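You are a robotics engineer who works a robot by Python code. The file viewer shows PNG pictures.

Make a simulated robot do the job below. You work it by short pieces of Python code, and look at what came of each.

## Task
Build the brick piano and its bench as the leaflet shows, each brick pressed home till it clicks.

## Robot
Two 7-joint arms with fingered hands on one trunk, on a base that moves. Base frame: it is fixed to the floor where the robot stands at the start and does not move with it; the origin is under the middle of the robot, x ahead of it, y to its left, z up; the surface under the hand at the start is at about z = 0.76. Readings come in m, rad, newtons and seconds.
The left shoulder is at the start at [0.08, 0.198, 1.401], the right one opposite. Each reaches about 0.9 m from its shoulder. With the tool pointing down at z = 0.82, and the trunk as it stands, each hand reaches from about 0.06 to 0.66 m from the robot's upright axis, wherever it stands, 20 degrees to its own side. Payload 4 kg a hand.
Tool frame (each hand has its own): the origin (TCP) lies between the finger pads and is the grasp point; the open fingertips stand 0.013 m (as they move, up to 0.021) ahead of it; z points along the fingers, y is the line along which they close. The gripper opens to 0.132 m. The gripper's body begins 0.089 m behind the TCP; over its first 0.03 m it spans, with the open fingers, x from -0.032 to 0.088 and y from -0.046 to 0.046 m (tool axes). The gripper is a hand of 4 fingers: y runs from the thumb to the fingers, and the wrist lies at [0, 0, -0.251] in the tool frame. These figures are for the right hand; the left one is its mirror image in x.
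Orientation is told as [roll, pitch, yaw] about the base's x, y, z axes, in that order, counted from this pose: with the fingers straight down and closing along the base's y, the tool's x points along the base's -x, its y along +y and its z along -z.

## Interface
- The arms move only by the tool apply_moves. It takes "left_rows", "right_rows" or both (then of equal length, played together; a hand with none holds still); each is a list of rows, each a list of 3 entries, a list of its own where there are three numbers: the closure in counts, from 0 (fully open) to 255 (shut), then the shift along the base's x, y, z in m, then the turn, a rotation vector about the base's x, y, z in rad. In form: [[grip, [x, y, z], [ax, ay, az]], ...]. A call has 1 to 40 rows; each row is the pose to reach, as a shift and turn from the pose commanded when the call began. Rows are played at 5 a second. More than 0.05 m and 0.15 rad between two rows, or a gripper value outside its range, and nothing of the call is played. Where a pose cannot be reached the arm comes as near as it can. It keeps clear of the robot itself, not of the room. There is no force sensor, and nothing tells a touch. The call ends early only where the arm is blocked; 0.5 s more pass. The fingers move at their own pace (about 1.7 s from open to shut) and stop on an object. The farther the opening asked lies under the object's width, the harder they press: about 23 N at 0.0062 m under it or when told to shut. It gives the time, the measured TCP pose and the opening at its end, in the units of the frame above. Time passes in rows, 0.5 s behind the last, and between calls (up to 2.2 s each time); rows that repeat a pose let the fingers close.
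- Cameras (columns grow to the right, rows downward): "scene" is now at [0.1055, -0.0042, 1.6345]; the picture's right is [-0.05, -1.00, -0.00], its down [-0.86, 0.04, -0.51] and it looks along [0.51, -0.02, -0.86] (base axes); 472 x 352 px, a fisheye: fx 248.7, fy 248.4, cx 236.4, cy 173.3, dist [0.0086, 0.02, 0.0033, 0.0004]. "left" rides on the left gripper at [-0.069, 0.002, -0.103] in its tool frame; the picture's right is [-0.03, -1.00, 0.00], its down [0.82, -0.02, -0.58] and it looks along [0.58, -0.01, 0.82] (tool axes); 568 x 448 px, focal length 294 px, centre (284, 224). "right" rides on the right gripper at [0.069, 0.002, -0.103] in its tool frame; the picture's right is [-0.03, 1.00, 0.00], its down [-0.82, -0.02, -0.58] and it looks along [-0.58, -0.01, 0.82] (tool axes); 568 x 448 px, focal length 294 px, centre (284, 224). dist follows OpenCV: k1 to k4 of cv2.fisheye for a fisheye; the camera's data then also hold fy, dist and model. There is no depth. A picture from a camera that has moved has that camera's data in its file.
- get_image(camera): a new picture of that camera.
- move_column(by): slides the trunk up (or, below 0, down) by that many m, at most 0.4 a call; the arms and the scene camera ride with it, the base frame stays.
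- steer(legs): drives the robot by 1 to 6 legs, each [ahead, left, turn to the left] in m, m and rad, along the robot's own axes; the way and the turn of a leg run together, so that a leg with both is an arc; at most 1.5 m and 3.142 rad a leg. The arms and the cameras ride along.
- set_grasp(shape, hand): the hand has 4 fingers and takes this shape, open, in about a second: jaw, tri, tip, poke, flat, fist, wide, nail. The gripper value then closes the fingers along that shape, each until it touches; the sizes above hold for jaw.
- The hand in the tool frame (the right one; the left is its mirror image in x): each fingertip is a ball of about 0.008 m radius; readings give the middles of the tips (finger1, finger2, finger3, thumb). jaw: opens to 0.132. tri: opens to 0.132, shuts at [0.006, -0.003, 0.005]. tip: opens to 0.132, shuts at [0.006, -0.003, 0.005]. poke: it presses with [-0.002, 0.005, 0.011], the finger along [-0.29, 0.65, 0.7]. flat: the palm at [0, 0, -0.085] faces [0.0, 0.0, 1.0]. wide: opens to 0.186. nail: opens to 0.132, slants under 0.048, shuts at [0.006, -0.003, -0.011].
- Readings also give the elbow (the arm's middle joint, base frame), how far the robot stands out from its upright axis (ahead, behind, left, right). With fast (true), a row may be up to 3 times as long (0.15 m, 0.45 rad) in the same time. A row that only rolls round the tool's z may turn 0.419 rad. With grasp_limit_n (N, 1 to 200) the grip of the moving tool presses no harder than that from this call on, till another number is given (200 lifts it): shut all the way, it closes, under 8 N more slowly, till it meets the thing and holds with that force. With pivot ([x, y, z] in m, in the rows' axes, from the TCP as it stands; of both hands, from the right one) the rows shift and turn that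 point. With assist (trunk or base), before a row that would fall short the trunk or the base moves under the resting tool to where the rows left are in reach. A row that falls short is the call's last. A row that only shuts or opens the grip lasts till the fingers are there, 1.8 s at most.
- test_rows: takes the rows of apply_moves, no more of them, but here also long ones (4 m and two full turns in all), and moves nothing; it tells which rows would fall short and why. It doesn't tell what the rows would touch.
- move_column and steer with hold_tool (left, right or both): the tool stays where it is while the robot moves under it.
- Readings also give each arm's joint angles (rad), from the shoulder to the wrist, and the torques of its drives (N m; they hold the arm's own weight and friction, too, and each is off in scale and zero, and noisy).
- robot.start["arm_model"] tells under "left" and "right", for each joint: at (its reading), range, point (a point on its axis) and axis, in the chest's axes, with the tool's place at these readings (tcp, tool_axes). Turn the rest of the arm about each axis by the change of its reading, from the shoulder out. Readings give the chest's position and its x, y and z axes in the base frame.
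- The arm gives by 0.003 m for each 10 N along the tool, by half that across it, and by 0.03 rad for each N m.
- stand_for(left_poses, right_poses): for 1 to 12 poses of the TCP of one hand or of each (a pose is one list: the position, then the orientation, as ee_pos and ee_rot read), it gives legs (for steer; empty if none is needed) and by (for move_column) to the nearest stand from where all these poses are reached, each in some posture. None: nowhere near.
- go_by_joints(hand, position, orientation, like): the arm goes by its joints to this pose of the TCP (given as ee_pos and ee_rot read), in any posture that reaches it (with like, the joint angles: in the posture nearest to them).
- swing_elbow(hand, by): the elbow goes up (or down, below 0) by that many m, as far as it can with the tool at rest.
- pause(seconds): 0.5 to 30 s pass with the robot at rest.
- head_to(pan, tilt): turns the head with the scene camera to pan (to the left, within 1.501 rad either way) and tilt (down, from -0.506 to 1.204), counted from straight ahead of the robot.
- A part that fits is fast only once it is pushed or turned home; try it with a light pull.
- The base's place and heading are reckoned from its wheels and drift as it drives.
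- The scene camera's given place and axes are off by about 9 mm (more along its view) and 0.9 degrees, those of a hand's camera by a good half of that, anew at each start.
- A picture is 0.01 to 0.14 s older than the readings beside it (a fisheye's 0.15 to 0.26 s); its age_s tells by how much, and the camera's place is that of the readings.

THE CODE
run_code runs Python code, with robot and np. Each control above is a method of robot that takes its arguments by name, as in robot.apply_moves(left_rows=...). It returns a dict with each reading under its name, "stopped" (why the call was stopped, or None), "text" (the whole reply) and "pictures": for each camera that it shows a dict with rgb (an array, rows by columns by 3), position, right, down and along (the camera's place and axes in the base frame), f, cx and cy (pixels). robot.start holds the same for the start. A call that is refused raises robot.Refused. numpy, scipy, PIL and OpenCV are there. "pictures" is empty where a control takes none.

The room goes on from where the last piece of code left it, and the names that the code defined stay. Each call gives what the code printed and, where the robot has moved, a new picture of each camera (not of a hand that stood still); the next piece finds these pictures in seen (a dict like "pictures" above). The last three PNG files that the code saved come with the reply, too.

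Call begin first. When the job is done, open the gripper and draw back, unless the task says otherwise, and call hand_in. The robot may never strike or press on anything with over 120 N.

Request:
begin()

```text
The code runs in /workdir/runs/start0.
t: 0.0
left_ee_pos: [0.3169, 0.0402, 1.0506]
left_ee_rot: [0.0, 0.001, 0.0]
left_grip_width: 0.132
left_shape: jaw
left_fingertips: [[-0.0181, 0.0742, 0.0056], [0.0185, 0.0736, 0.0051], [0.0184, -0.0742, 0.0045], [-0.0181, -0.0739, 0.0047]]
left_joint angles: [-0.593, -0.942, 1.609, 1.389, 1.868, 2.838, -2.251]
left_joint torques: [-0.15, 3.84, 9.61, 5.28, -0.04, -0.09, 0.09]
left_elbow: [0.0775, 0.1986, 1.1918]
right_ee_pos: [0.4105, -0.3401, 0.9603]
right_ee_rot: [0.0, 0.0, 0.001]
right_grip_width: 0.1317
right_shape: jaw
right_fingertips: [[0.0185, 0.0748, 0.0048], [-0.0179, 0.0738, 0.0055], [-0.0184, -0.0736, 0.0047], [0.0176, -0.0734, 0.0049]]
right_joint angles: [0.41, -0.283, 0.806, 1.499, 1.969, 2.728, -0.012]
right_joint torques: [-0.4, 9.23, 9.55, 6.9, -0.01, 0.01, -0.09]
right_elbow: [0.1441, -0.2259, 1.1116]
trunk travel left (down, up): [-0.81, 0.03]
robot x, y, heading: [0.0002, -0.0005, -0.001]
stands out: [0.458, 0.275, 0.354, 0.424]
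chest position: [0.0021, 0.0007, 1.3995]
chest axes: [[1.0, 0.0, -0.0011], [0.0, 1.0, 0.0005], [0.0011, -0.0005, 1.0]]
head pan, tilt: [-0.045, 1.038]
at 0 s; pictures: scene, right, left
```

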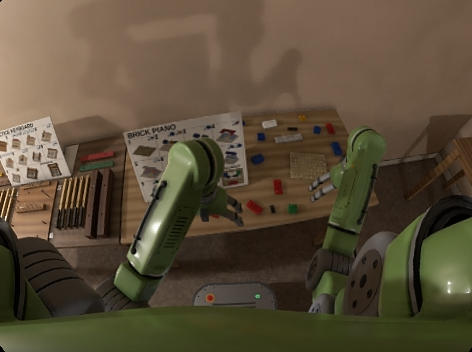

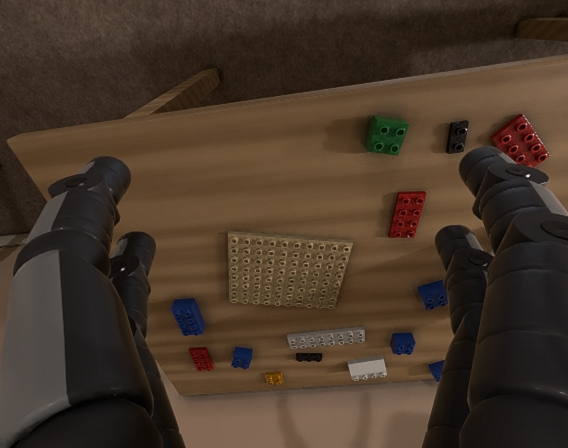

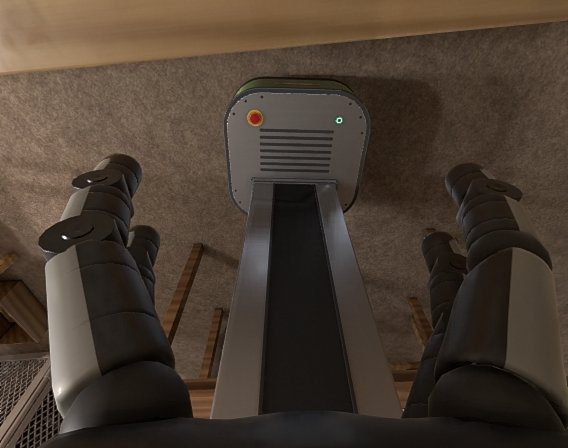

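```python
import cv2, json
from PIL import Image
s=robot.start
print(s.keys())
for k,v in s['pictures'].items():
    print(k,{a:(b if a!='rgb' else b.shape) for a,b in v.items()})
print(s['arm_model'])
def save(rgb,name,sc=2,box=None):
    im=rgb
    if box is not None:
        x0,y0,x1,y1=box; im=im[y0:y1,x0:x1]
    im=cv2.resize(im,None,fx=sc,fy=sc,interpolation=cv2.INTER_CUBIC)
    Image.fromarray(im).save(name)
save(s['pictures']['scene']['rgb'],'a.png',4,(100,90,380,260))
```

```text
dict_keys(['stopped', 'text', 't', 'left_ee_pos', 'left_ee_rot', 'left_grip_width', 'left_shape', 'left_fingertips', 'left_joint angles', 'left_joint torques', 'left_elbow', 'right_ee_pos', 'right_ee_rot', 'right_grip_width', 'right_shape', 'right_fingertips', 'right_joint angles', 'right_joint torques', 'right_elbow', 'trunk travel left (down, up)', 'robot x, y, heading', 'stands out', 'chest position', 'chest axes', 'head pan, tilt', 'pictures', 'arm_model'])
scene {'position': array([ 0.1055, -0.0042,  1.6345]), 'right': array([-4.58e-02, -9.99e-01, -5.00e-04]), 'down': array([-0.8614,  0.0397, -0.5063]), 'along': array([ 0.5058, -0.0228, -0.8624]), 'f': 248.7, 'cx': 236.4, 'cy': 173.3, 'fy': 248.4, 'dist': array([0.0086, 0.02  , 0.0033, 0.0004]), 'model': 'fisheye', 'age_s': 0.24, 'rgb': (352, 472, 3)}
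right {'position': array([ 0.3414, -0.3397,  1.0638]), 'right': array([2.600e-02, 9.997e-01, 1.000e-04]), 'down': array([ 0.8167, -0.0214,  0.5766]), 'along': array([ 0.5765, -0.0148, -0.817 ]), 'f': 293.7, 'cx': 284.0, 'cy': 224.0, 'age_s': 0.048, 'rgb': (448, 568, 3)}
left {'position': array([0.3835, 0.0411, 1.1534]), 'right': array([ 0.0265, -0.9997,  0.    ]), 'down': array([-0.8159, -0.0216,  0.5778]), 'along': array([-0.5776, -0.0153, -0.8162]), 'f': 293.7, 'cx': 284.0, 'cy': 224.0, 'age_s': 0.027, 'rgb': (448, 568, 3)}
{'left': {'at': [-0.59254, -0.94335, 1.60919, 1.38928, 1.86803, 2.83773, -2.25165], 'range': [[-1.8675, 1.8675], [-1.15192, 2.16421], [-0.45379, 1.65806], [0.03491, 2.56563], [-2.86234, 2.86234], [-2.86234, 2.86234], [-3.00197, 3.00197]], 'point': [[0.0783, 0.1983, 0.1002], [0.0784, 0.1983, 0.0001], [-0.0342, 0.2741, -0.0986], [0.0754, 0.2003, -0.2083], [0.161, 0.1427, -0.1946], [0.3132, 0.0402, -0.0978], [0.3133, 0.0401, -0.1678]], 'axis': [[-0.0011, 0.0005, 1.0], [-0.5585, -0.8295, -0.0002], [-0.5585, -0.8295, -0.0002], [-0.5585, -0.8295, -0.0002], [-0.7336, 0.4941, -0.4666], [-0.5458, 0.6732, 0.4989], [-0.0013, 0.0008, 1.0]], 'slides': [False, False, False, False, False, False, False], 'tcp': [0.3135, 0.04, -0.3491], 'tool_axes': [[-1.0, -0.0002, -0.0013], [-0.0002, 1.0, -0.0008], [0.0013, -0.0008, -1.0]]}, 'right': {'at': [0.41085, -0.28239, 0.80617, 1.49871, 1.96873, 2.72725, -0.01292], 'range': [[-1.8675, 1.8675], [-1.15192, 2.16421], [-0.45379, 1.65806], [0.03491, 2.56563], [-2.86234, 2.86234], [-2.86234, 2.86234], [-3.00197, 3.00197]], 'point': [[0.0783, -0.1968, 0.1004], [0.0784, -0.1968, 0.0003], [0.0357, -0.1782, -0.161], [0.1415, -0.2243, -0.2883], [0.2364, -0.2656, -0.2779], [0.4074, -0.3401, -0.1871], [0.4075, -0.3402, -0.2571]], 'axis':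 [[0.0011, -0.0005, -1.0], [-0.3993, -0.9168, 0.0], [-0.3993, -0.9168, 0.0], [-0.3993, -0.9168, 0.0], [0.8243, -0.359, 0.4377], [0.8666, -0.0115, -0.4989], [0.0015, -0.0006, -1.0]], 'slides': [False, False, False, False, False, False, False], 'tcp': [0.4078, -0.3403, -0.4385], 'tool_axes': [[-1.0, 0.0, -0.0015], [0.0, 1.0, -0.0006], [0.0015, -0.0006, -1.0]]}}
at 0 s; pictures: a.png
```

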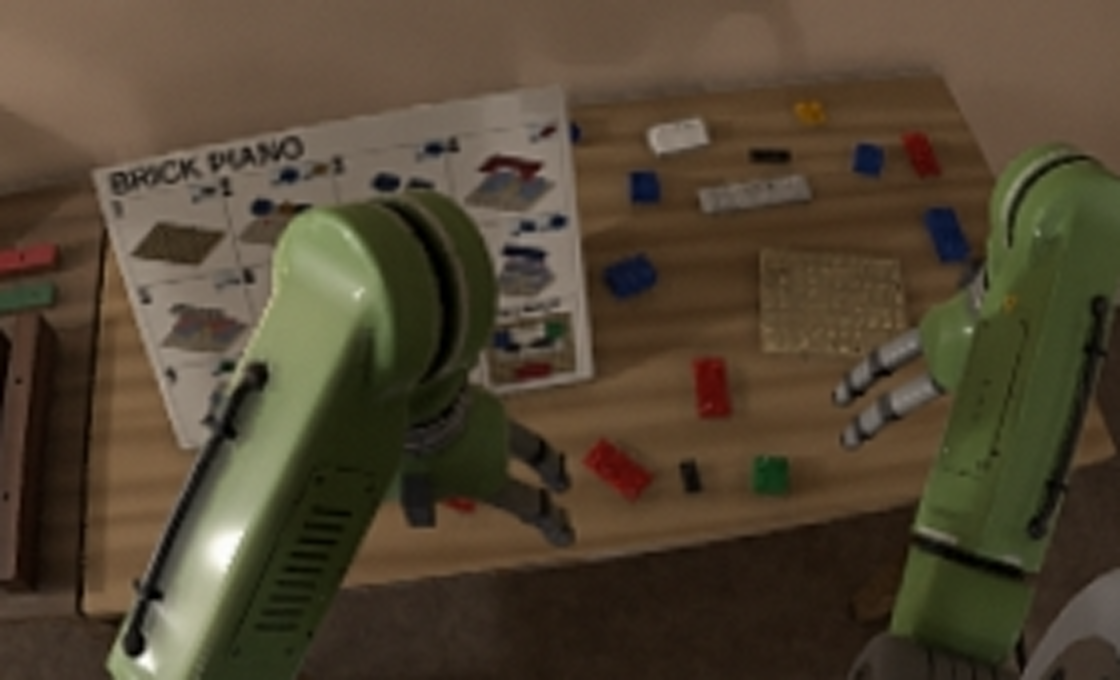

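```python
from scipy.spatial.transform import Rotation as Rot
R0=np.diag([-1.,1,-1])
def Rof(rpy): return Rot.from_euler('xyz',rpy).as_matrix()@R0
def rpyof(R): return Rot.from_matrix(R@R0.T).as_euler('xyz')
def ray(p,u,v):
    if p.get('model')=='fisheye':
        K=np.array([[p['f'],0,p['cx']],[0,p['fy'],p['cy']],[0,0,1.]])
        x,y=cv2.fisheye.undistortPoints(np.array([[[u,v]]],float),K,np.array(p['dist'])).ravel()
    else:
        x=(u-p['cx'])/p['f']; y=(v-p['cy'])/p['f']
    d=p['along']+x*p['right']+y*p['down']
    return d/np.linalg.norm(d)
def hit(p,u,v,z):
    d=ray(p,u,v); return p['position']+d*(z-p['position'][2])/d[2]
def proj(p,X):
    X=np.atleast_2d(X)-p['position']
    c=np.stack([X@p['right'],X@p['down'],X@p['along']],1)
    if p.get('model')=='fisheye':
        K=np.array([[p['f'],0,p['cx']],[0,p['fy'],p['cy']],[0,0,1.]])
        return cv2.fisheye.distortPoints((c[:,:2]/c[:,2:]).reshape(-1,1,2),K,np.array(p['dist'])).reshape(-1,2)
    return c[:,:2]/c[:,2:]*p['f']+np.array([p['cx'],p['cy']])
sc=s['pictures']['scene']
for n,(u,v) in dict(bl=(145,202),br=(248,184),tbl_fl=(121,243),tbl_fr=(378,206),tbl_br=(335,108)).items():
    print(n,hit(sc,u,v,0.76))
rows=[[0,[-0.06*k/8,0.34*k/8,0.03*k/8],[0,0,0]] for k in range(1,9)]
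print(robot.test_rows(left_rows=rows)['text'])
r=robot.apply_moves(left_rows=rows); print(r['text'])
```

```text
bl [0.50212412 0.34396493 0.76      ]
br [ 0.56685728 -0.07119681  0.76      ]
tbl_fl [0.33042734 0.42642759 0.76      ]
tbl_fr [ 0.43098628 -0.61639587  0.76      ]
tbl_br [ 0.99411437 -0.56551435  0.76      ]
left hand would fall short: row 2, 3, 4, 5, 6, 7, 8 (row 2: joint 2, 6 at its end (1 is at the shoulder); short by 0.007 m and 0.0 rad; no clear posture reaches the last pose from here; it does with the base -0.2 m ahead and 0.0 to the left; it does with the tool turned by [0.0, -0.262, 0.0] rad about the base axes; with assist the robot looks for a place from which the rows are in reach)
left fingertips at the last pose, as now bent (base frame): [[0.273, 0.453, 1.076], [0.237, 0.453, 1.076], [0.237, 0.305, 1.076], [0.273, 0.305, 1.076]]
t: 0.9
left_ee_pos: [0.3022, 0.1137, 1.0571]
left_ee_rot: [-0.004, 0.001, 0.0]
left_grip_width: 0.132
left_shape: jaw
left_fingertips: [[-0.0181, 0.0742, 0.0056], [0.0185, 0.0736, 0.0051], [0.0184, -0.0742, 0.0045], [-0.0181, -0.0739, 0.0047]]
left_joint angles: [-0.358, -1.18, 1.616, 1.618, 1.878, 2.831, -2.478]
left_joint torques: [-0.71, 1.56, 8.4, 5.16, -0.04, 0.03, 0.14]
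left_elbow: [0.0329, 0.2149, 1.2008]
left hand out of reach, approached as far as the arm can: row 2 (row 2: joint 2, 6 at its end (1 is at the shoulder); short by 0.01 m and 0.0 rad)
right_ee_pos: [0.4092, -0.3412, 0.9607]
right_ee_rot: [0.0, 0.002, 0.001]
right_grip_width: 0.1317
right_shape: jaw
right_fingertips: [[0.0185, 0.0748, 0.0048], [-0.0179, 0.0738, 0.0055], [-0.0184, -0.0736, 0.0047], [0.0176, -0.0734, 0.0049]]
right_joint angles: [0.412, -0.284, 0.815, 1.492, 1.963, 2.733, -0.019]
right_joint torques: [-1.0, 8.82, 9.32, 7.14, -0.09, -0.06, -0.05]
right_elbow: [0.1441, -0.2259, 1.1116]
left joints allow a turn about the tool's z of: [0.524, -5.411]
trunk travel left (down, up): [-0.81, 0.03]
robot x, y, heading: [0.0002, -0.0005, -0.001]
stands out: [0.458, 0.275, 0.322, 0.424]
chest position: [0.001, 0.0006, 1.3985]
chest axes: [[1.0, -0.0001, -0.0004], [0.0001, 1.0, 0.0], [0.0004, 0.0, 1.0]]
head pan, tilt: [-0.045, 1.038]
at 1 s; pictures: scene, left
```

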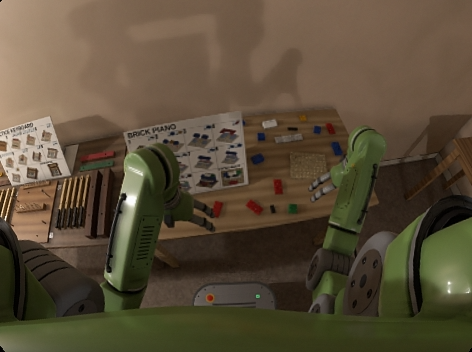

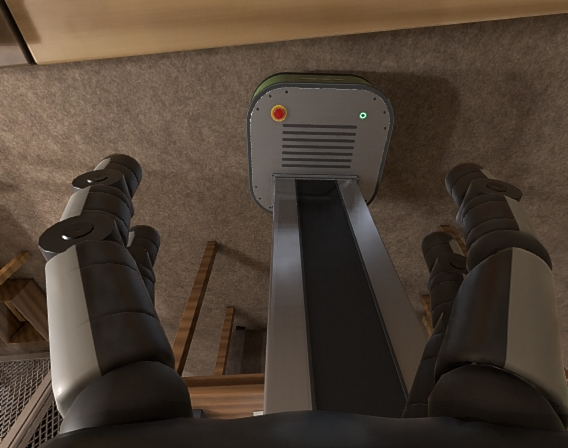

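```python
br=hit(sc,248,184,0.76); bl=hit(sc,145,202,0.76)
e=(bl-br)/np.linalg.norm(bl-br)
for base,(u,v) in ((br,(241,112)),(bl,(124,132))):
    d=ray(sc,u,v); t=((base-sc['position'])@e)/(d@e)
    print(base,sc['position']+t*d)
    for z in (0.8,0.85,0.9,0.95,1.0):
        P=hit(sc,u,v,z); print(z,P,np.linalg.norm(P-base),(P-base)@e)
rows=[[0,[0.05*k/10,0.0,-0.03*k/10],[0,0,np.pi*k/10]] for k in range(1,11)]
print(robot.test_rows(left_rows=rows)['text'])
```

```text
[ 0.56685728 -0.07119681  0.76      ] [ 0.71626005 -0.04790152  1.01265032]
0.8 [ 0.92511811 -0.06284587  0.8       ] 0.36058363854895004 -0.04694287055953775
0.85 [ 0.87600977 -0.05933204  0.85      ] 0.32220496265784004 -0.03590529711675596
0.9 [ 0.82690144 -0.05581821  0.9       ] 0.29573546740649886 -0.024867723673974163
0.95 [ 0.7777931  -0.05230437  0.95      ] 0.2845186225040474 -0.013830150231192388
1.0 [ 0.72868477 -0.04879054  1.        ] 0.2903277072029484 -0.0027925767884105835
[0.50212412 0.34396493 0.76      ] [0.66147042 0.36881065 1.00683099]
0.8 [0.84467513 0.49172601 0.8       ] 0.3751993238500691 0.09322316777507905
0.85 [0.80038662 0.46201205 0.85      ] 0.3331600908923067 0.07068709464617068
0.9 [0.75609812 0.43229809 0.9       ] 0.30315926806550736 0.0481510215172621
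0.95 [0.71180962 0.40258413 0.95      ] 0.2889709666549244 0.02561494838835374
1.0 [0.66752111 0.37287017 1.        ] 0.29290216699398414 0.003078875259445232
every row is in reach
left fingertips at the last pose, as now bent (base frame): [[0.334, 0.041, 1.021], [0.37, 0.041, 1.021], [0.37, 0.189, 1.021], [0.334, 0.189, 1.021]]
at 1 s; pictures: scene
```

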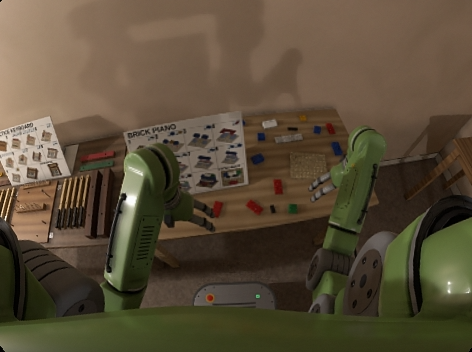

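```python
ST={'last':r}
def upd(r):
    ST['last']=r; return r
def pose(h):
    r=ST['last']; return np.array(r[h+'_ee_pos']),Rof(r[h+'_ee_rot'])
GR={'left':0,'right':0}
def mkrows(h,p,R,g=None,step=0.04,astep=0.13,p0=None,R0_=None,hold=0):
    if p0 is None: p0,R0_=pose(h)
    g=GR[h] if g is None else g
    dp=np.array(p)-p0; rv=Rot.from_matrix(R@R0_.T).as_rotvec()
    n=max(1,int(np.ceil(max(np.linalg.norm(dp)/step,np.linalg.norm(rv)/astep))))
    rows=[[g,(dp*k/n).tolist(),(rv*k/n).tolist()] for k in range(1,n+1)]
    return rows+[rows[-1]]*hold
def brief(r,h):
    print(h,'t',r['t'],'pos',r[h+'_ee_pos'],'rot',r[h+'_ee_rot'],'w',r[h+'_grip_width'],'stopped',r['stopped'])
    for l in r['text'].split('\n'):
        if 'reach' in l or 'block' in l or 'short' in l: print('  !',l)
def move(h,p,R,g=None,quiet=False,**k):
    kw={a:k.pop(a) for a in ('grasp_limit_n','assist') if a in k}
    rows=mkrows(h,p,R,g,**k)
    if g is not None: GR[h]=g
    r=upd(robot.apply_moves(**{h+'_rows':rows},**kw))
    if not quiet: brief(r,h)
    return r
def test(h,p,R,**k):
    print(robot.test_rows(**{h+'_rows':mkrows(h,p,R,**k)})['text'].split('\n')[0])
rows=[[0,[0.05*k/22,0.0,-0.03*k/22],[0,0,np.pi*k/22]] for k in range(1,23)]
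r=upd(robot.apply_moves(left_rows=rows)); brief(r,'left')
r=upd(robot.set_grasp(shape='wide',hand='left'))
CAMT={'left':np.array([-0.069,0.002,-0.103]),'right':np.array([0.069,0.002,-0.103])}
def Rz(a): return Rot.from_rotvec([0,0,a]).as_matrix()
def Ry(a): return Rot.from_rotvec([0,a,0]).as_matrix()
def Rx(a): return Rot.from_rotvec([a,0,0]).as_matrix()
R=Rz(0.154)@Ry(-0.42)@Rz(np.pi)@R0
cam=np.array([0.36,0.109,1.04])
p=cam-R@CAMT['left']; print(p,R@np.array([0.58,0,0.82]))
test('left',p,R)
```

```text
left t 5.8 pos [0.3543, 0.1135, 1.026] rot [0.0, -0.006, -3.141] w 0.132 stopped None
[0.46345302 0.12708287 0.97408731] [ 0.85373061  0.13252382 -0.51223187]
every row is in reach
at 7 s; pictures: scene, left
```

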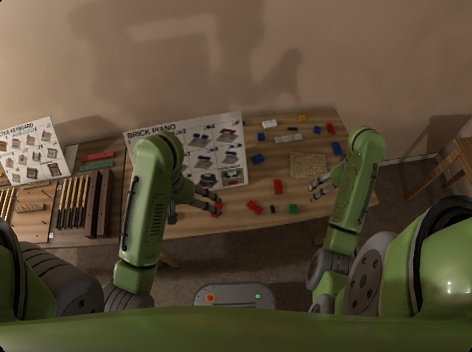

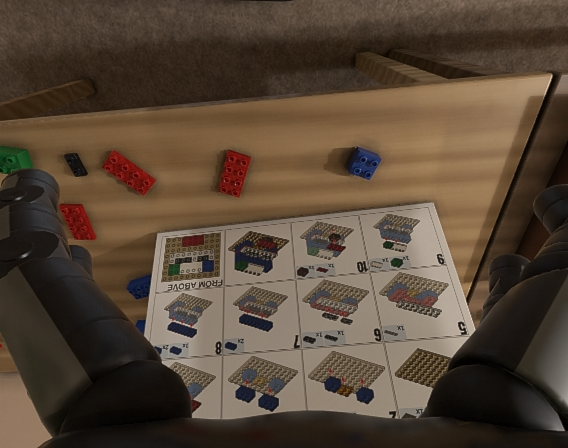

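```python
r=move('left',p,R)
pl=robot.get_image(camera='left')['pictures']['left']
save(pl['rgb'][::-1,::-1],'a.png',2.5)
```

```text
left t 8.8 pos [0.4633, 0.1274, 0.9739] rot [0.006, 0.424, -2.984] w 0.1841 stopped None
at 9 s; pictures: scene, left, a.png
```

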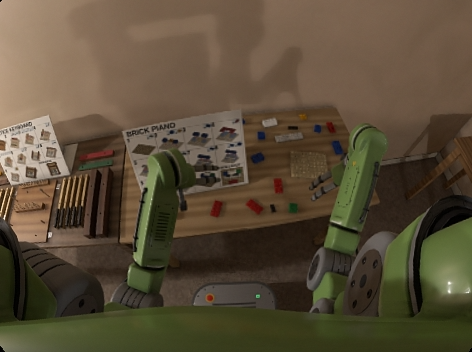

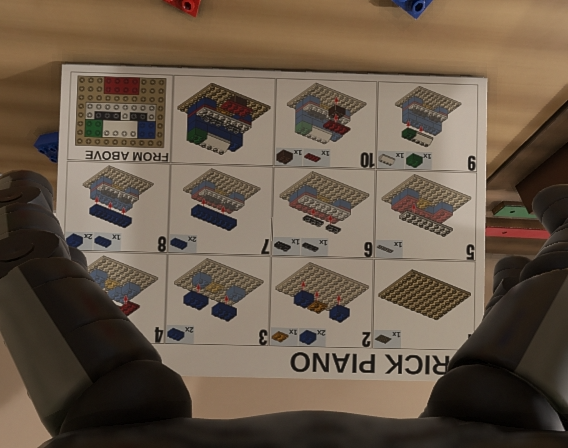

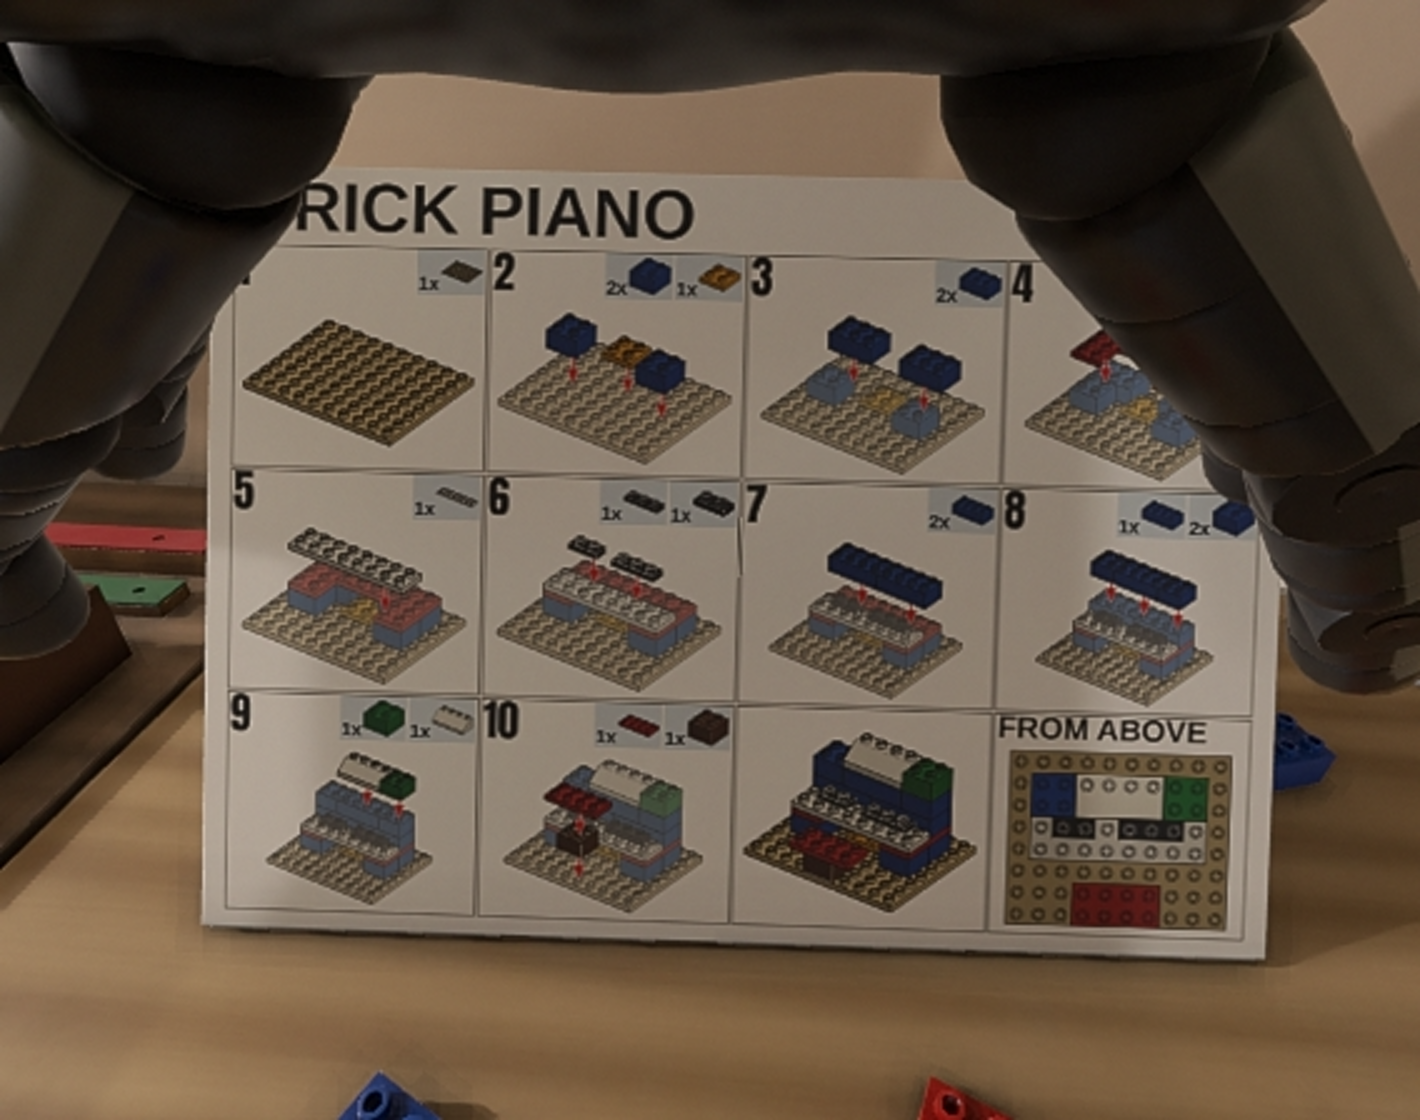

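```python
BL=hit(pl,487,78,0.76); BR=hit(pl,61,64,0.76); print(BL,BR,np.linalg.norm(BL-BR))
ex=(BR-BL)/np.linalg.norm(BR-BL)
# top edge point
for lean in (50,55,60,65):
    a=np.radians(lean); hz=np.array([-ex[1],ex[0],0]); up=hz*np.cos(a)+np.array([0,0,np.sin(a)]); n=np.cross(ex,up)
    out=[]
    for (u,v) in [(300,378),(483,250),(55,250)]:
        d=ray(pl,u,v); t=((BL-pl['position'])@n)/(d@n); P=pl['position']+t*d-BL; out.append((round(P@ex,3),round(P@up,3)))
    print(lean,out,n)
```

```text
[0.49925878 0.33948366 0.76      ] [ 0.56494692 -0.07979926  0.76      ] 0.4243973276287899
50 [(np.float64(0.176), np.float64(0.339)), (np.float64(-0.021), np.float64(0.177)), (np.float64(0.449), np.float64(0.19))] [-0.75681284 -0.1185682   0.64278761]
55 [(np.float64(0.178), np.float64(0.319)), (np.float64(-0.01), np.float64(0.174)), (np.float64(0.436), np.float64(0.186))] [-0.80928044 -0.12678819  0.57357644]
60 [(np.float64(0.18), np.float64(0.304)), (np.float64(0.001), np.float64(0.173)), (np.float64(0.424), np.float64(0.183))] [-0.85558893 -0.13404324  0.5       ]
65 [(np.float64(0.183), np.float64(0.292)), (np.float64(0.011), np.float64(0.173)), (np.float64(0.412), np.float64(0.183))] [-0.89538587 -0.14027814  0.42261826]
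at 9 s; pictures: none, as the robot has not moved
```

```python
a=np.radians(60); hz=np.array([-ex[1],ex[0],0]); UP=hz*np.cos(a)+np.array([0,0,np.sin(a)]); NL=np.cross(ex,UP)
Rl=Rz(0.154)@Ry(-0.42)@Rz(np.pi)@R0
LP={}
def leaf(u,v,d=0.18):
    cam=BL+ex*u+UP*v+NL*d
    p=cam-Rl@CAMT['left']
    print('tcp clearance',(p-BL)@NL,p)
    r=move('left',p,Rl,step=0.03)
    robot.pause(seconds=0.5)
    pic=robot.get_image(camera='left')['pictures']['left']; LP[(u,v)]=pic
    return pic
def rect(pic,u0,u1,v0,v1,ppm=6000):
    W=int((u1-u0)*ppm);H=int((v1-v0)*ppm)
    uu,vv=np.meshgrid(np.linspace(u0,u1,W),np.linspace(v1,v0,H))
    X=BL+uu.reshape(-1,1)*ex+vv.reshape(-1,1)*UP
    q=proj(pic,X).astype(np.float32).reshape(H,W,2)
    im=cv2.remap(pic['rgb'],q[...,0],q[...,1],cv2.INTER_LANCZOS4)
    return np.clip(im.astype(float)*1.5,0,255).astype(np.uint8)
pic=leaf(0.16,0.22); Image.fromarray(rect(pic,0.04,0.29,0.08,0.28)).save('a.png')
pic=leaf(0.32,0.22); Image.fromarray(rect(pic,0.19,0.43,0.08,0.28)).save('b.png')
```

```text
tcp clearance 0.05610651123816221 [0.58214495 0.19239268 0.9746129 ]
left t 10.9 pos [0.5809, 0.1911, 0.9724] rot [-0.003, 0.423, -2.985] w 0.1841 stopped None
tcp clearance 0.05610651123816211 [0.60690972 0.03432084 0.9746129 ]
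left t 13.2 pos [0.6081, 0.0343, 0.9763] rot [0.0, 0.419, -2.989] w 0.1841 stopped None
at 14 s; pictures: scene, left, a.png, b.png
```

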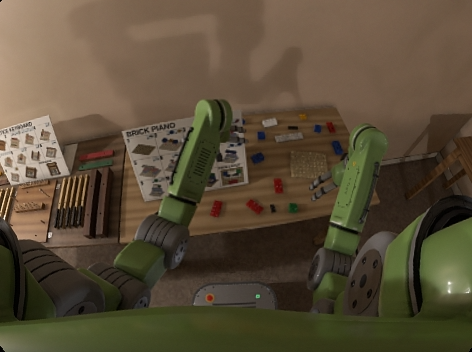

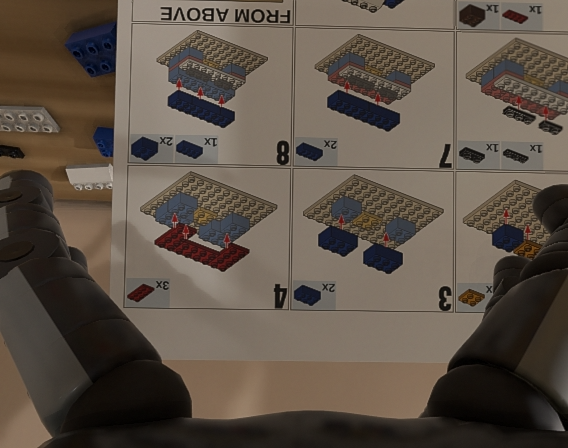

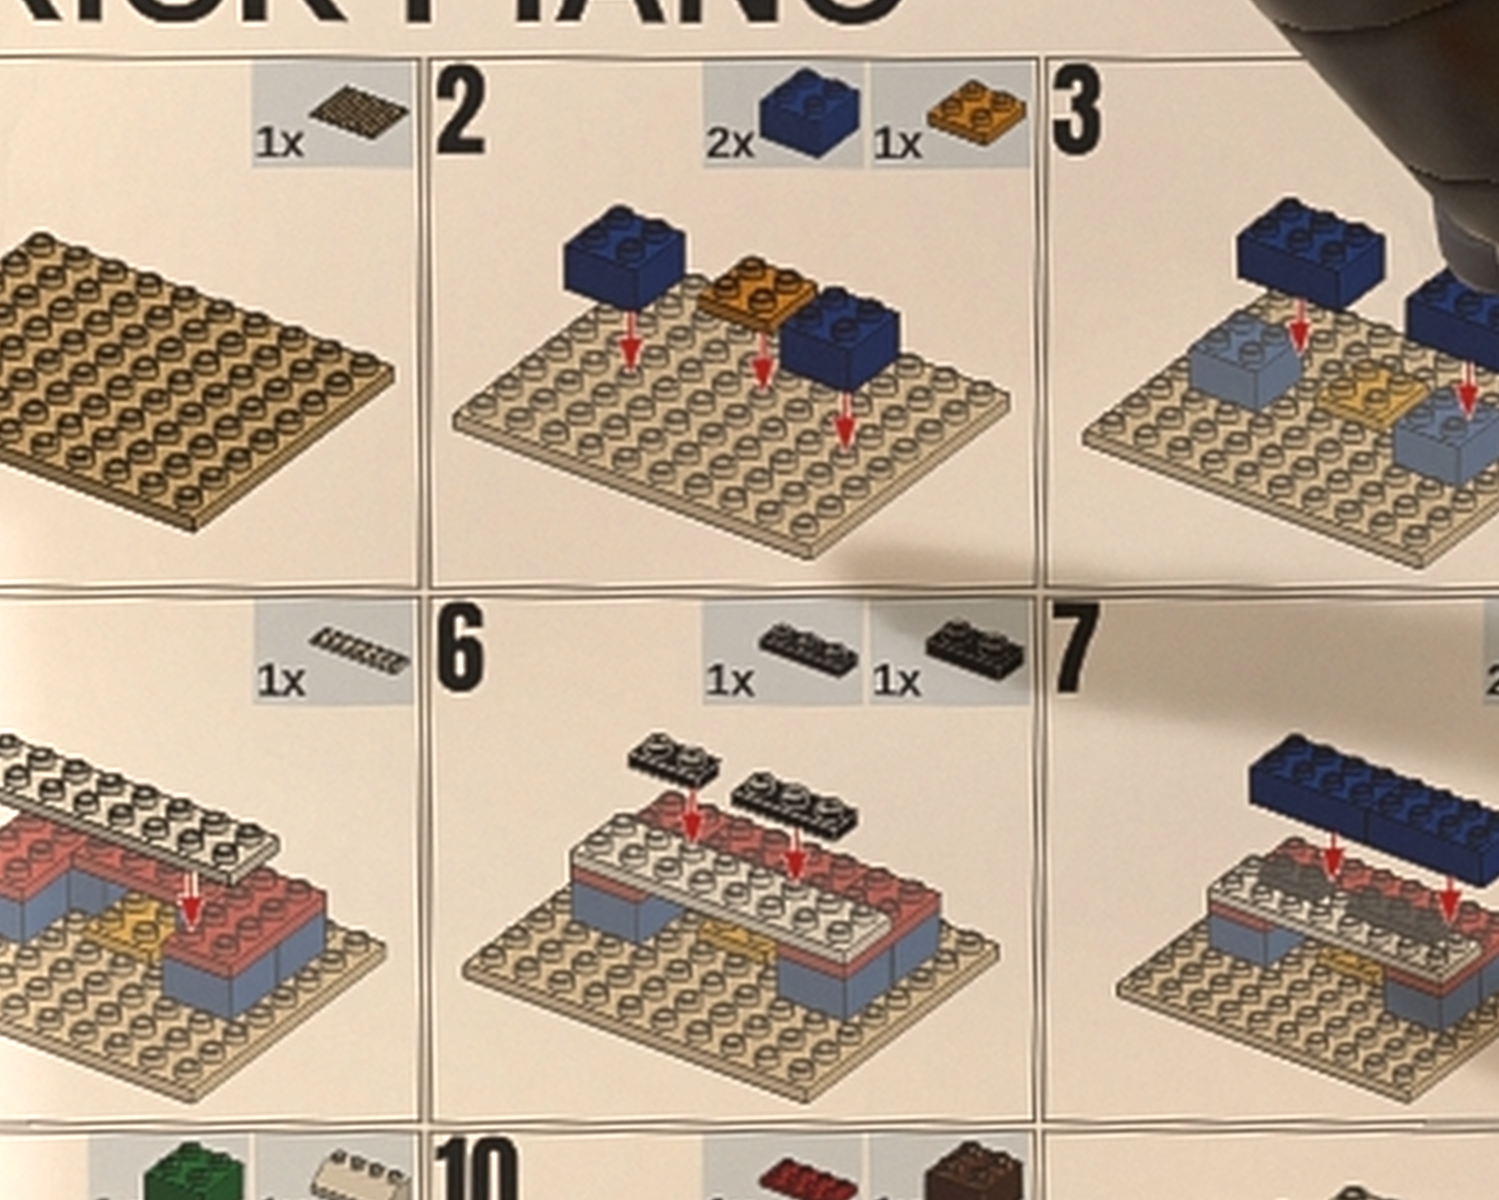

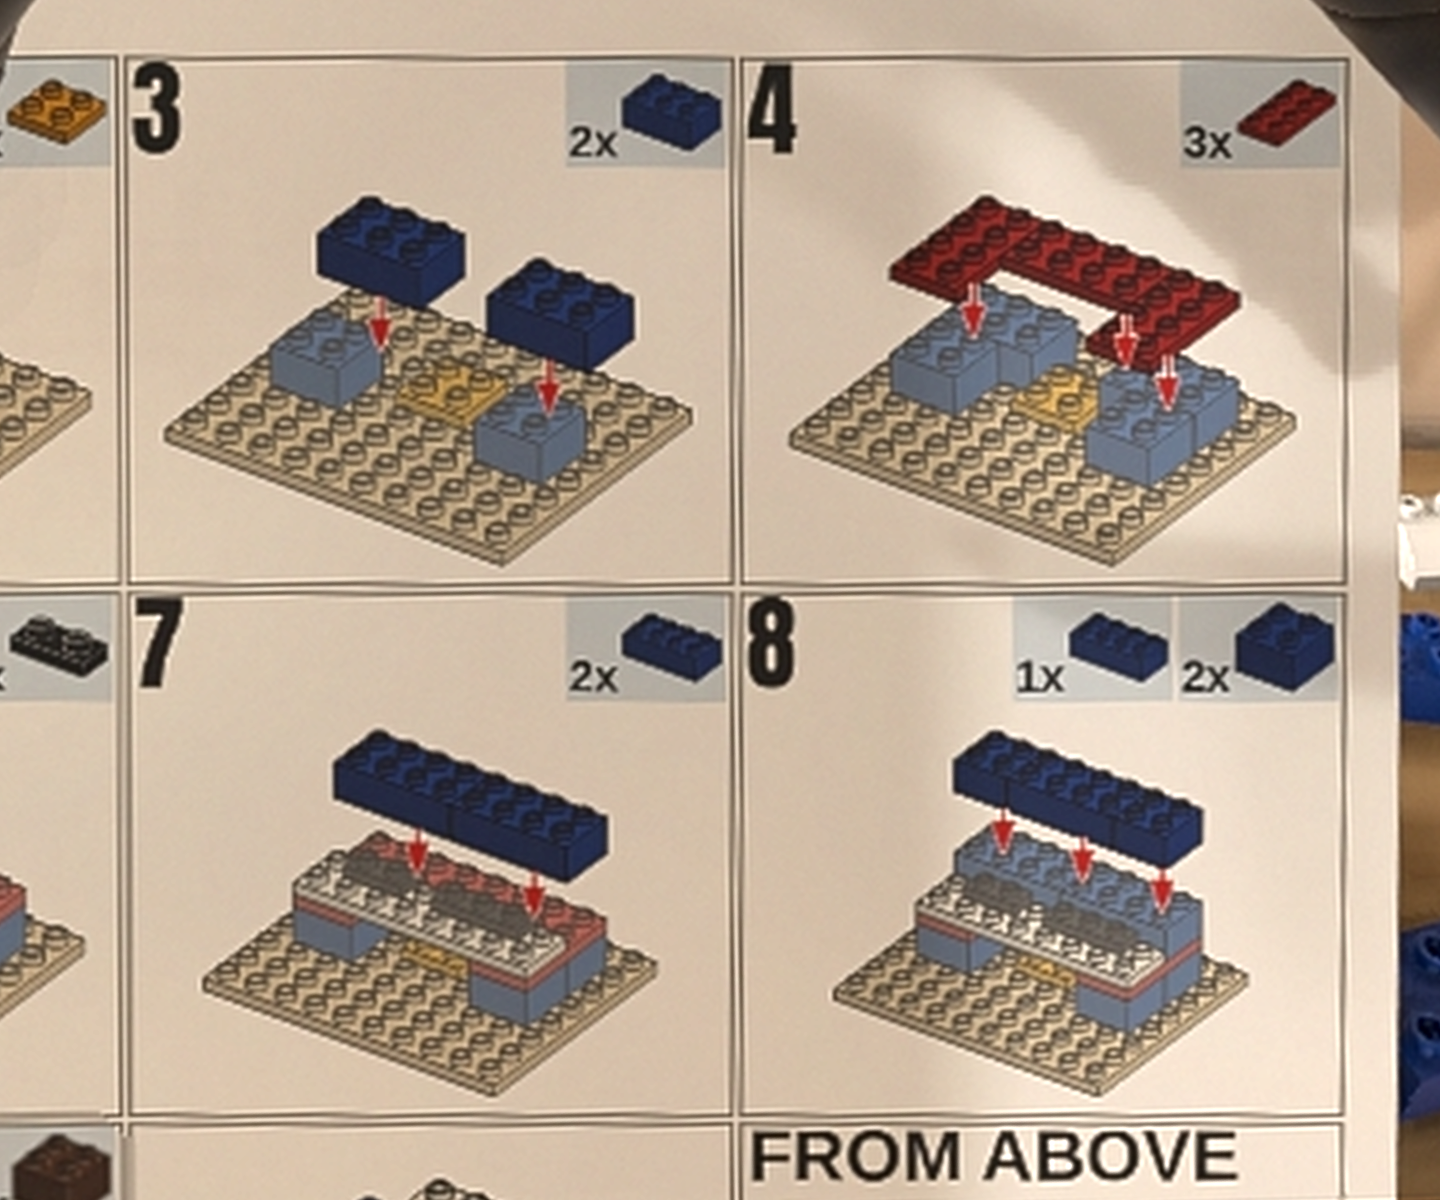

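```python
pic=leaf(0.32,0.085); Image.fromarray(rect(pic,0.19,0.43,0.0,0.19)).save('a.png')
pic=leaf(0.11,0.085); Image.fromarray(rect(pic,0.0,0.23,0.0,0.19)).save('b.png')
```

```text
tcp clearance 0.05610651123816213 [0.54022316 0.02387321 0.85769947]
left t 15.3 pos [0.5389, 0.0276, 0.8601] rot [-0.003, 0.416, -2.992] w 0.1841 stopped None
tcp clearance 0.056106511238162085 [0.5077194  0.2313425  0.85769947]
left t 17.8 pos [0.5068, 0.2317, 0.8574] rot [0.005, 0.417, -2.986] w 0.1841 stopped None
at 18 s; pictures: scene, left, a.png, b.png
```

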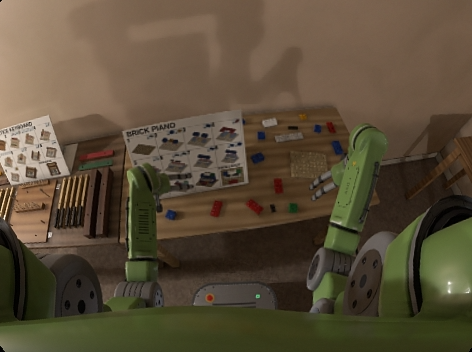

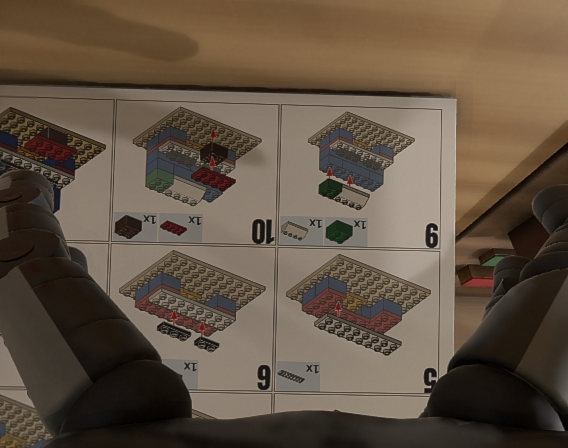

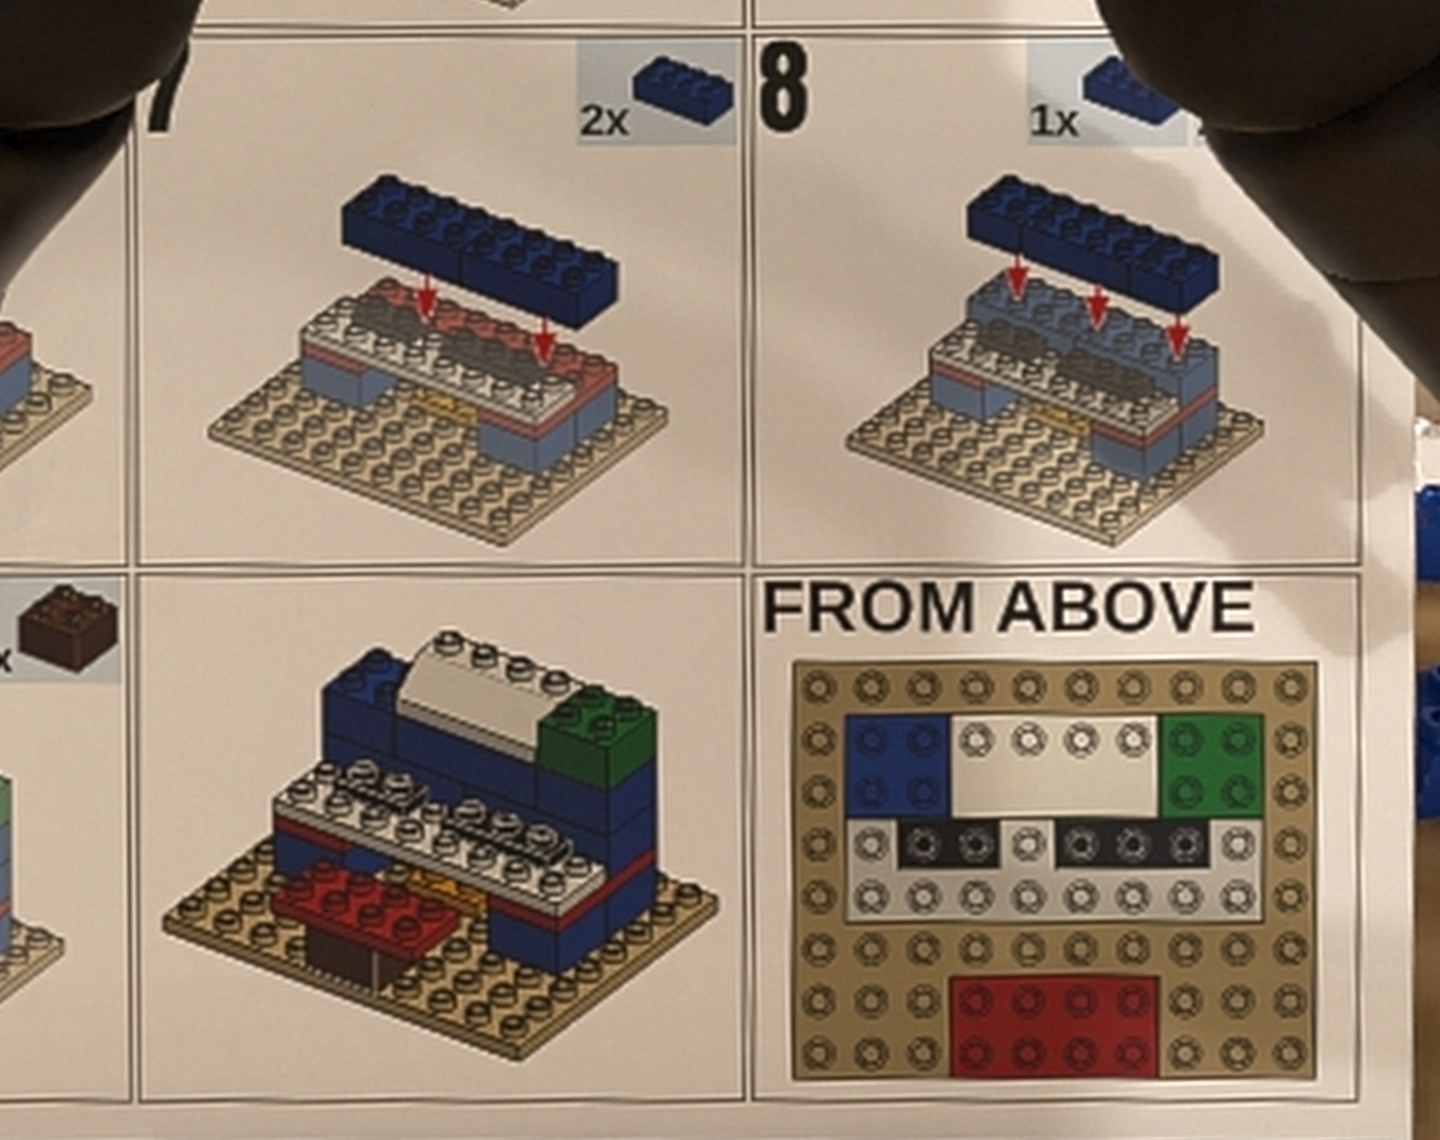

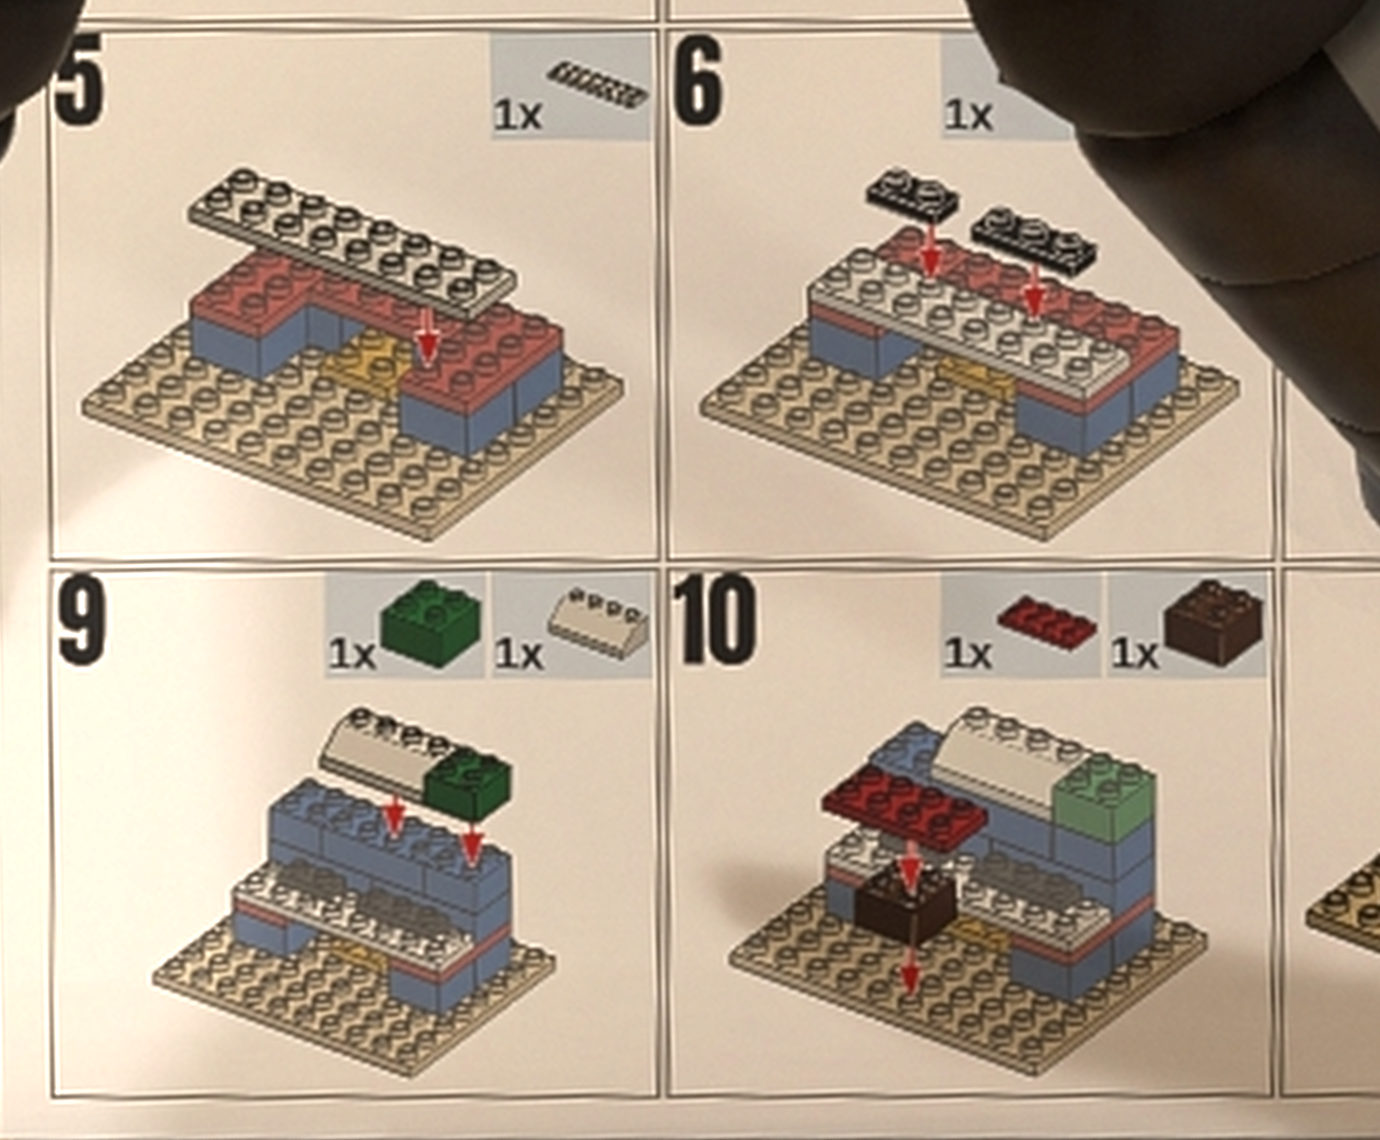

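```python
r=move('left',[0.40,0.30,0.98],Rz(np.pi)@R0)
r=upd(robot.set_grasp(shape='wide',hand='right'))
test('right',[0.60,-0.40,1.0],Rz(0.154)@R0)
r=move('right',[0.60,-0.40,1.0],Rz(0.154)@R0)
pr=robot.get_image(camera='right')['pictures']['right']
save(pr['rgb'][::-1,::-1],'a.png',2.5)
```

```text
left t 20.1 pos [0.4004, 0.2989, 0.9801] rot [-0.002, 0.007, -3.136] w 0.1841 stopped None
every row is in reach
right t 22.9 pos [0.5998, -0.4009, 1.0016] rot [-0.001, -0.002, 0.155] w 0.1854 stopped None
at 23 s; pictures: scene, right, left, a.png
```

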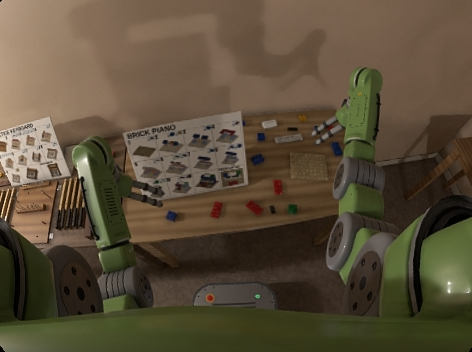

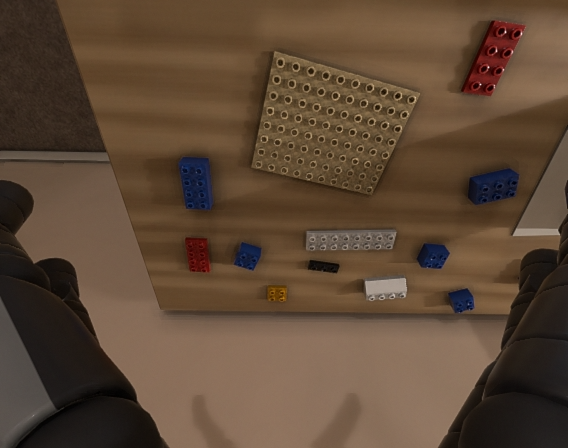

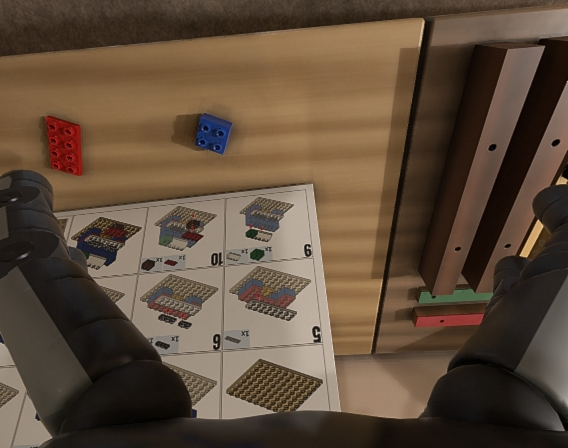

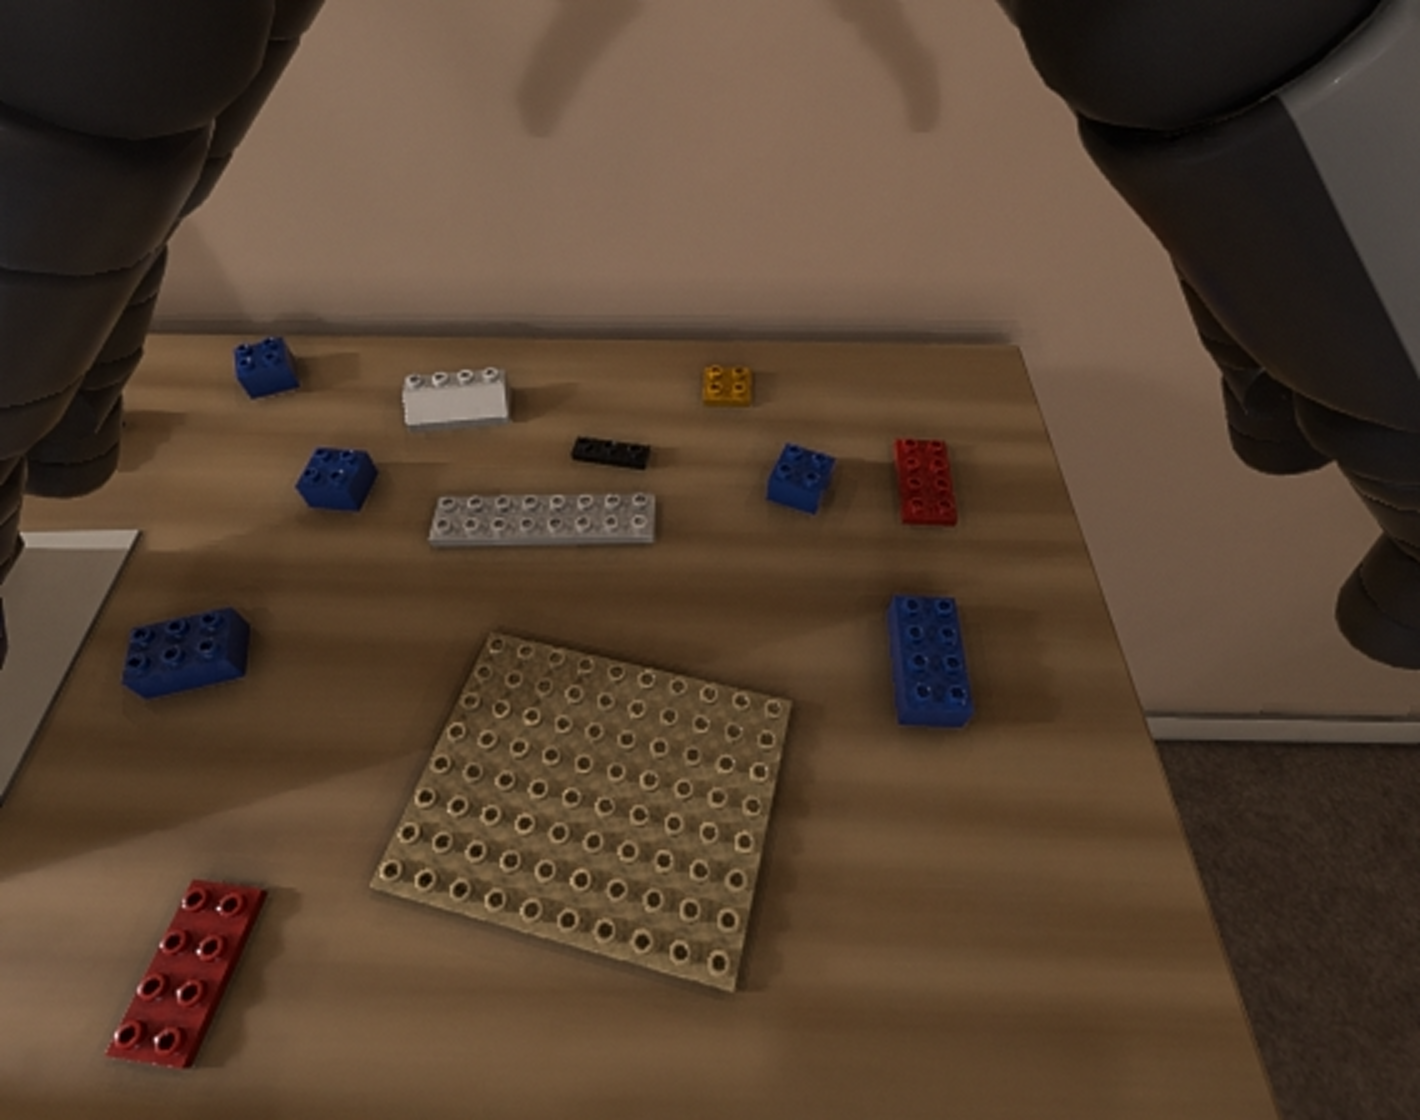

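```python
R=Rz(1.3)@Ry(-0.15)@R0
test('right',[0.70,-0.22,1.0],R)
print(robot.stand_for(right_poses=[[0.80,-0.2,1.0]+list(rpyof(R))]))
for n,(u,v) in dict(tbr=(160,309),tbm=(500,314)).items(): print(n,hit(pr,u,v,0.76))
```

```text
every row is in reach
{'stopped': None, 'text': 'legs: [[0.225, 0.0, 0.0]]\nby: 0.0', 'legs': [[0.225, 0.0, 0.0]], 'by': 0.0, 'pictures': {}}
tbr [ 0.98894399 -0.57921758  0.76      ]
tbm [0.9237383  0.04056321 0.76      ]
at 23 s; pictures: scene
```

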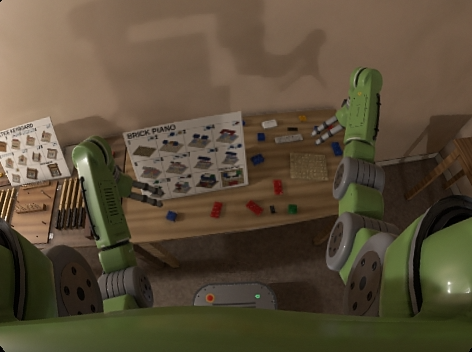

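```python
r=move('right',[0.70,-0.22,1.0],R)
pr2=robot.get_image(camera='right')['pictures']['right']
save(pr2['rgb'][::-1,::-1],'a.png',2.5)
```

```text
right t 25.8 pos [0.6987, -0.2182, 0.999] rot [0.0, -0.152, 1.3] w 0.1854 stopped None
at 26 s; pictures: scene, right, a.png
```

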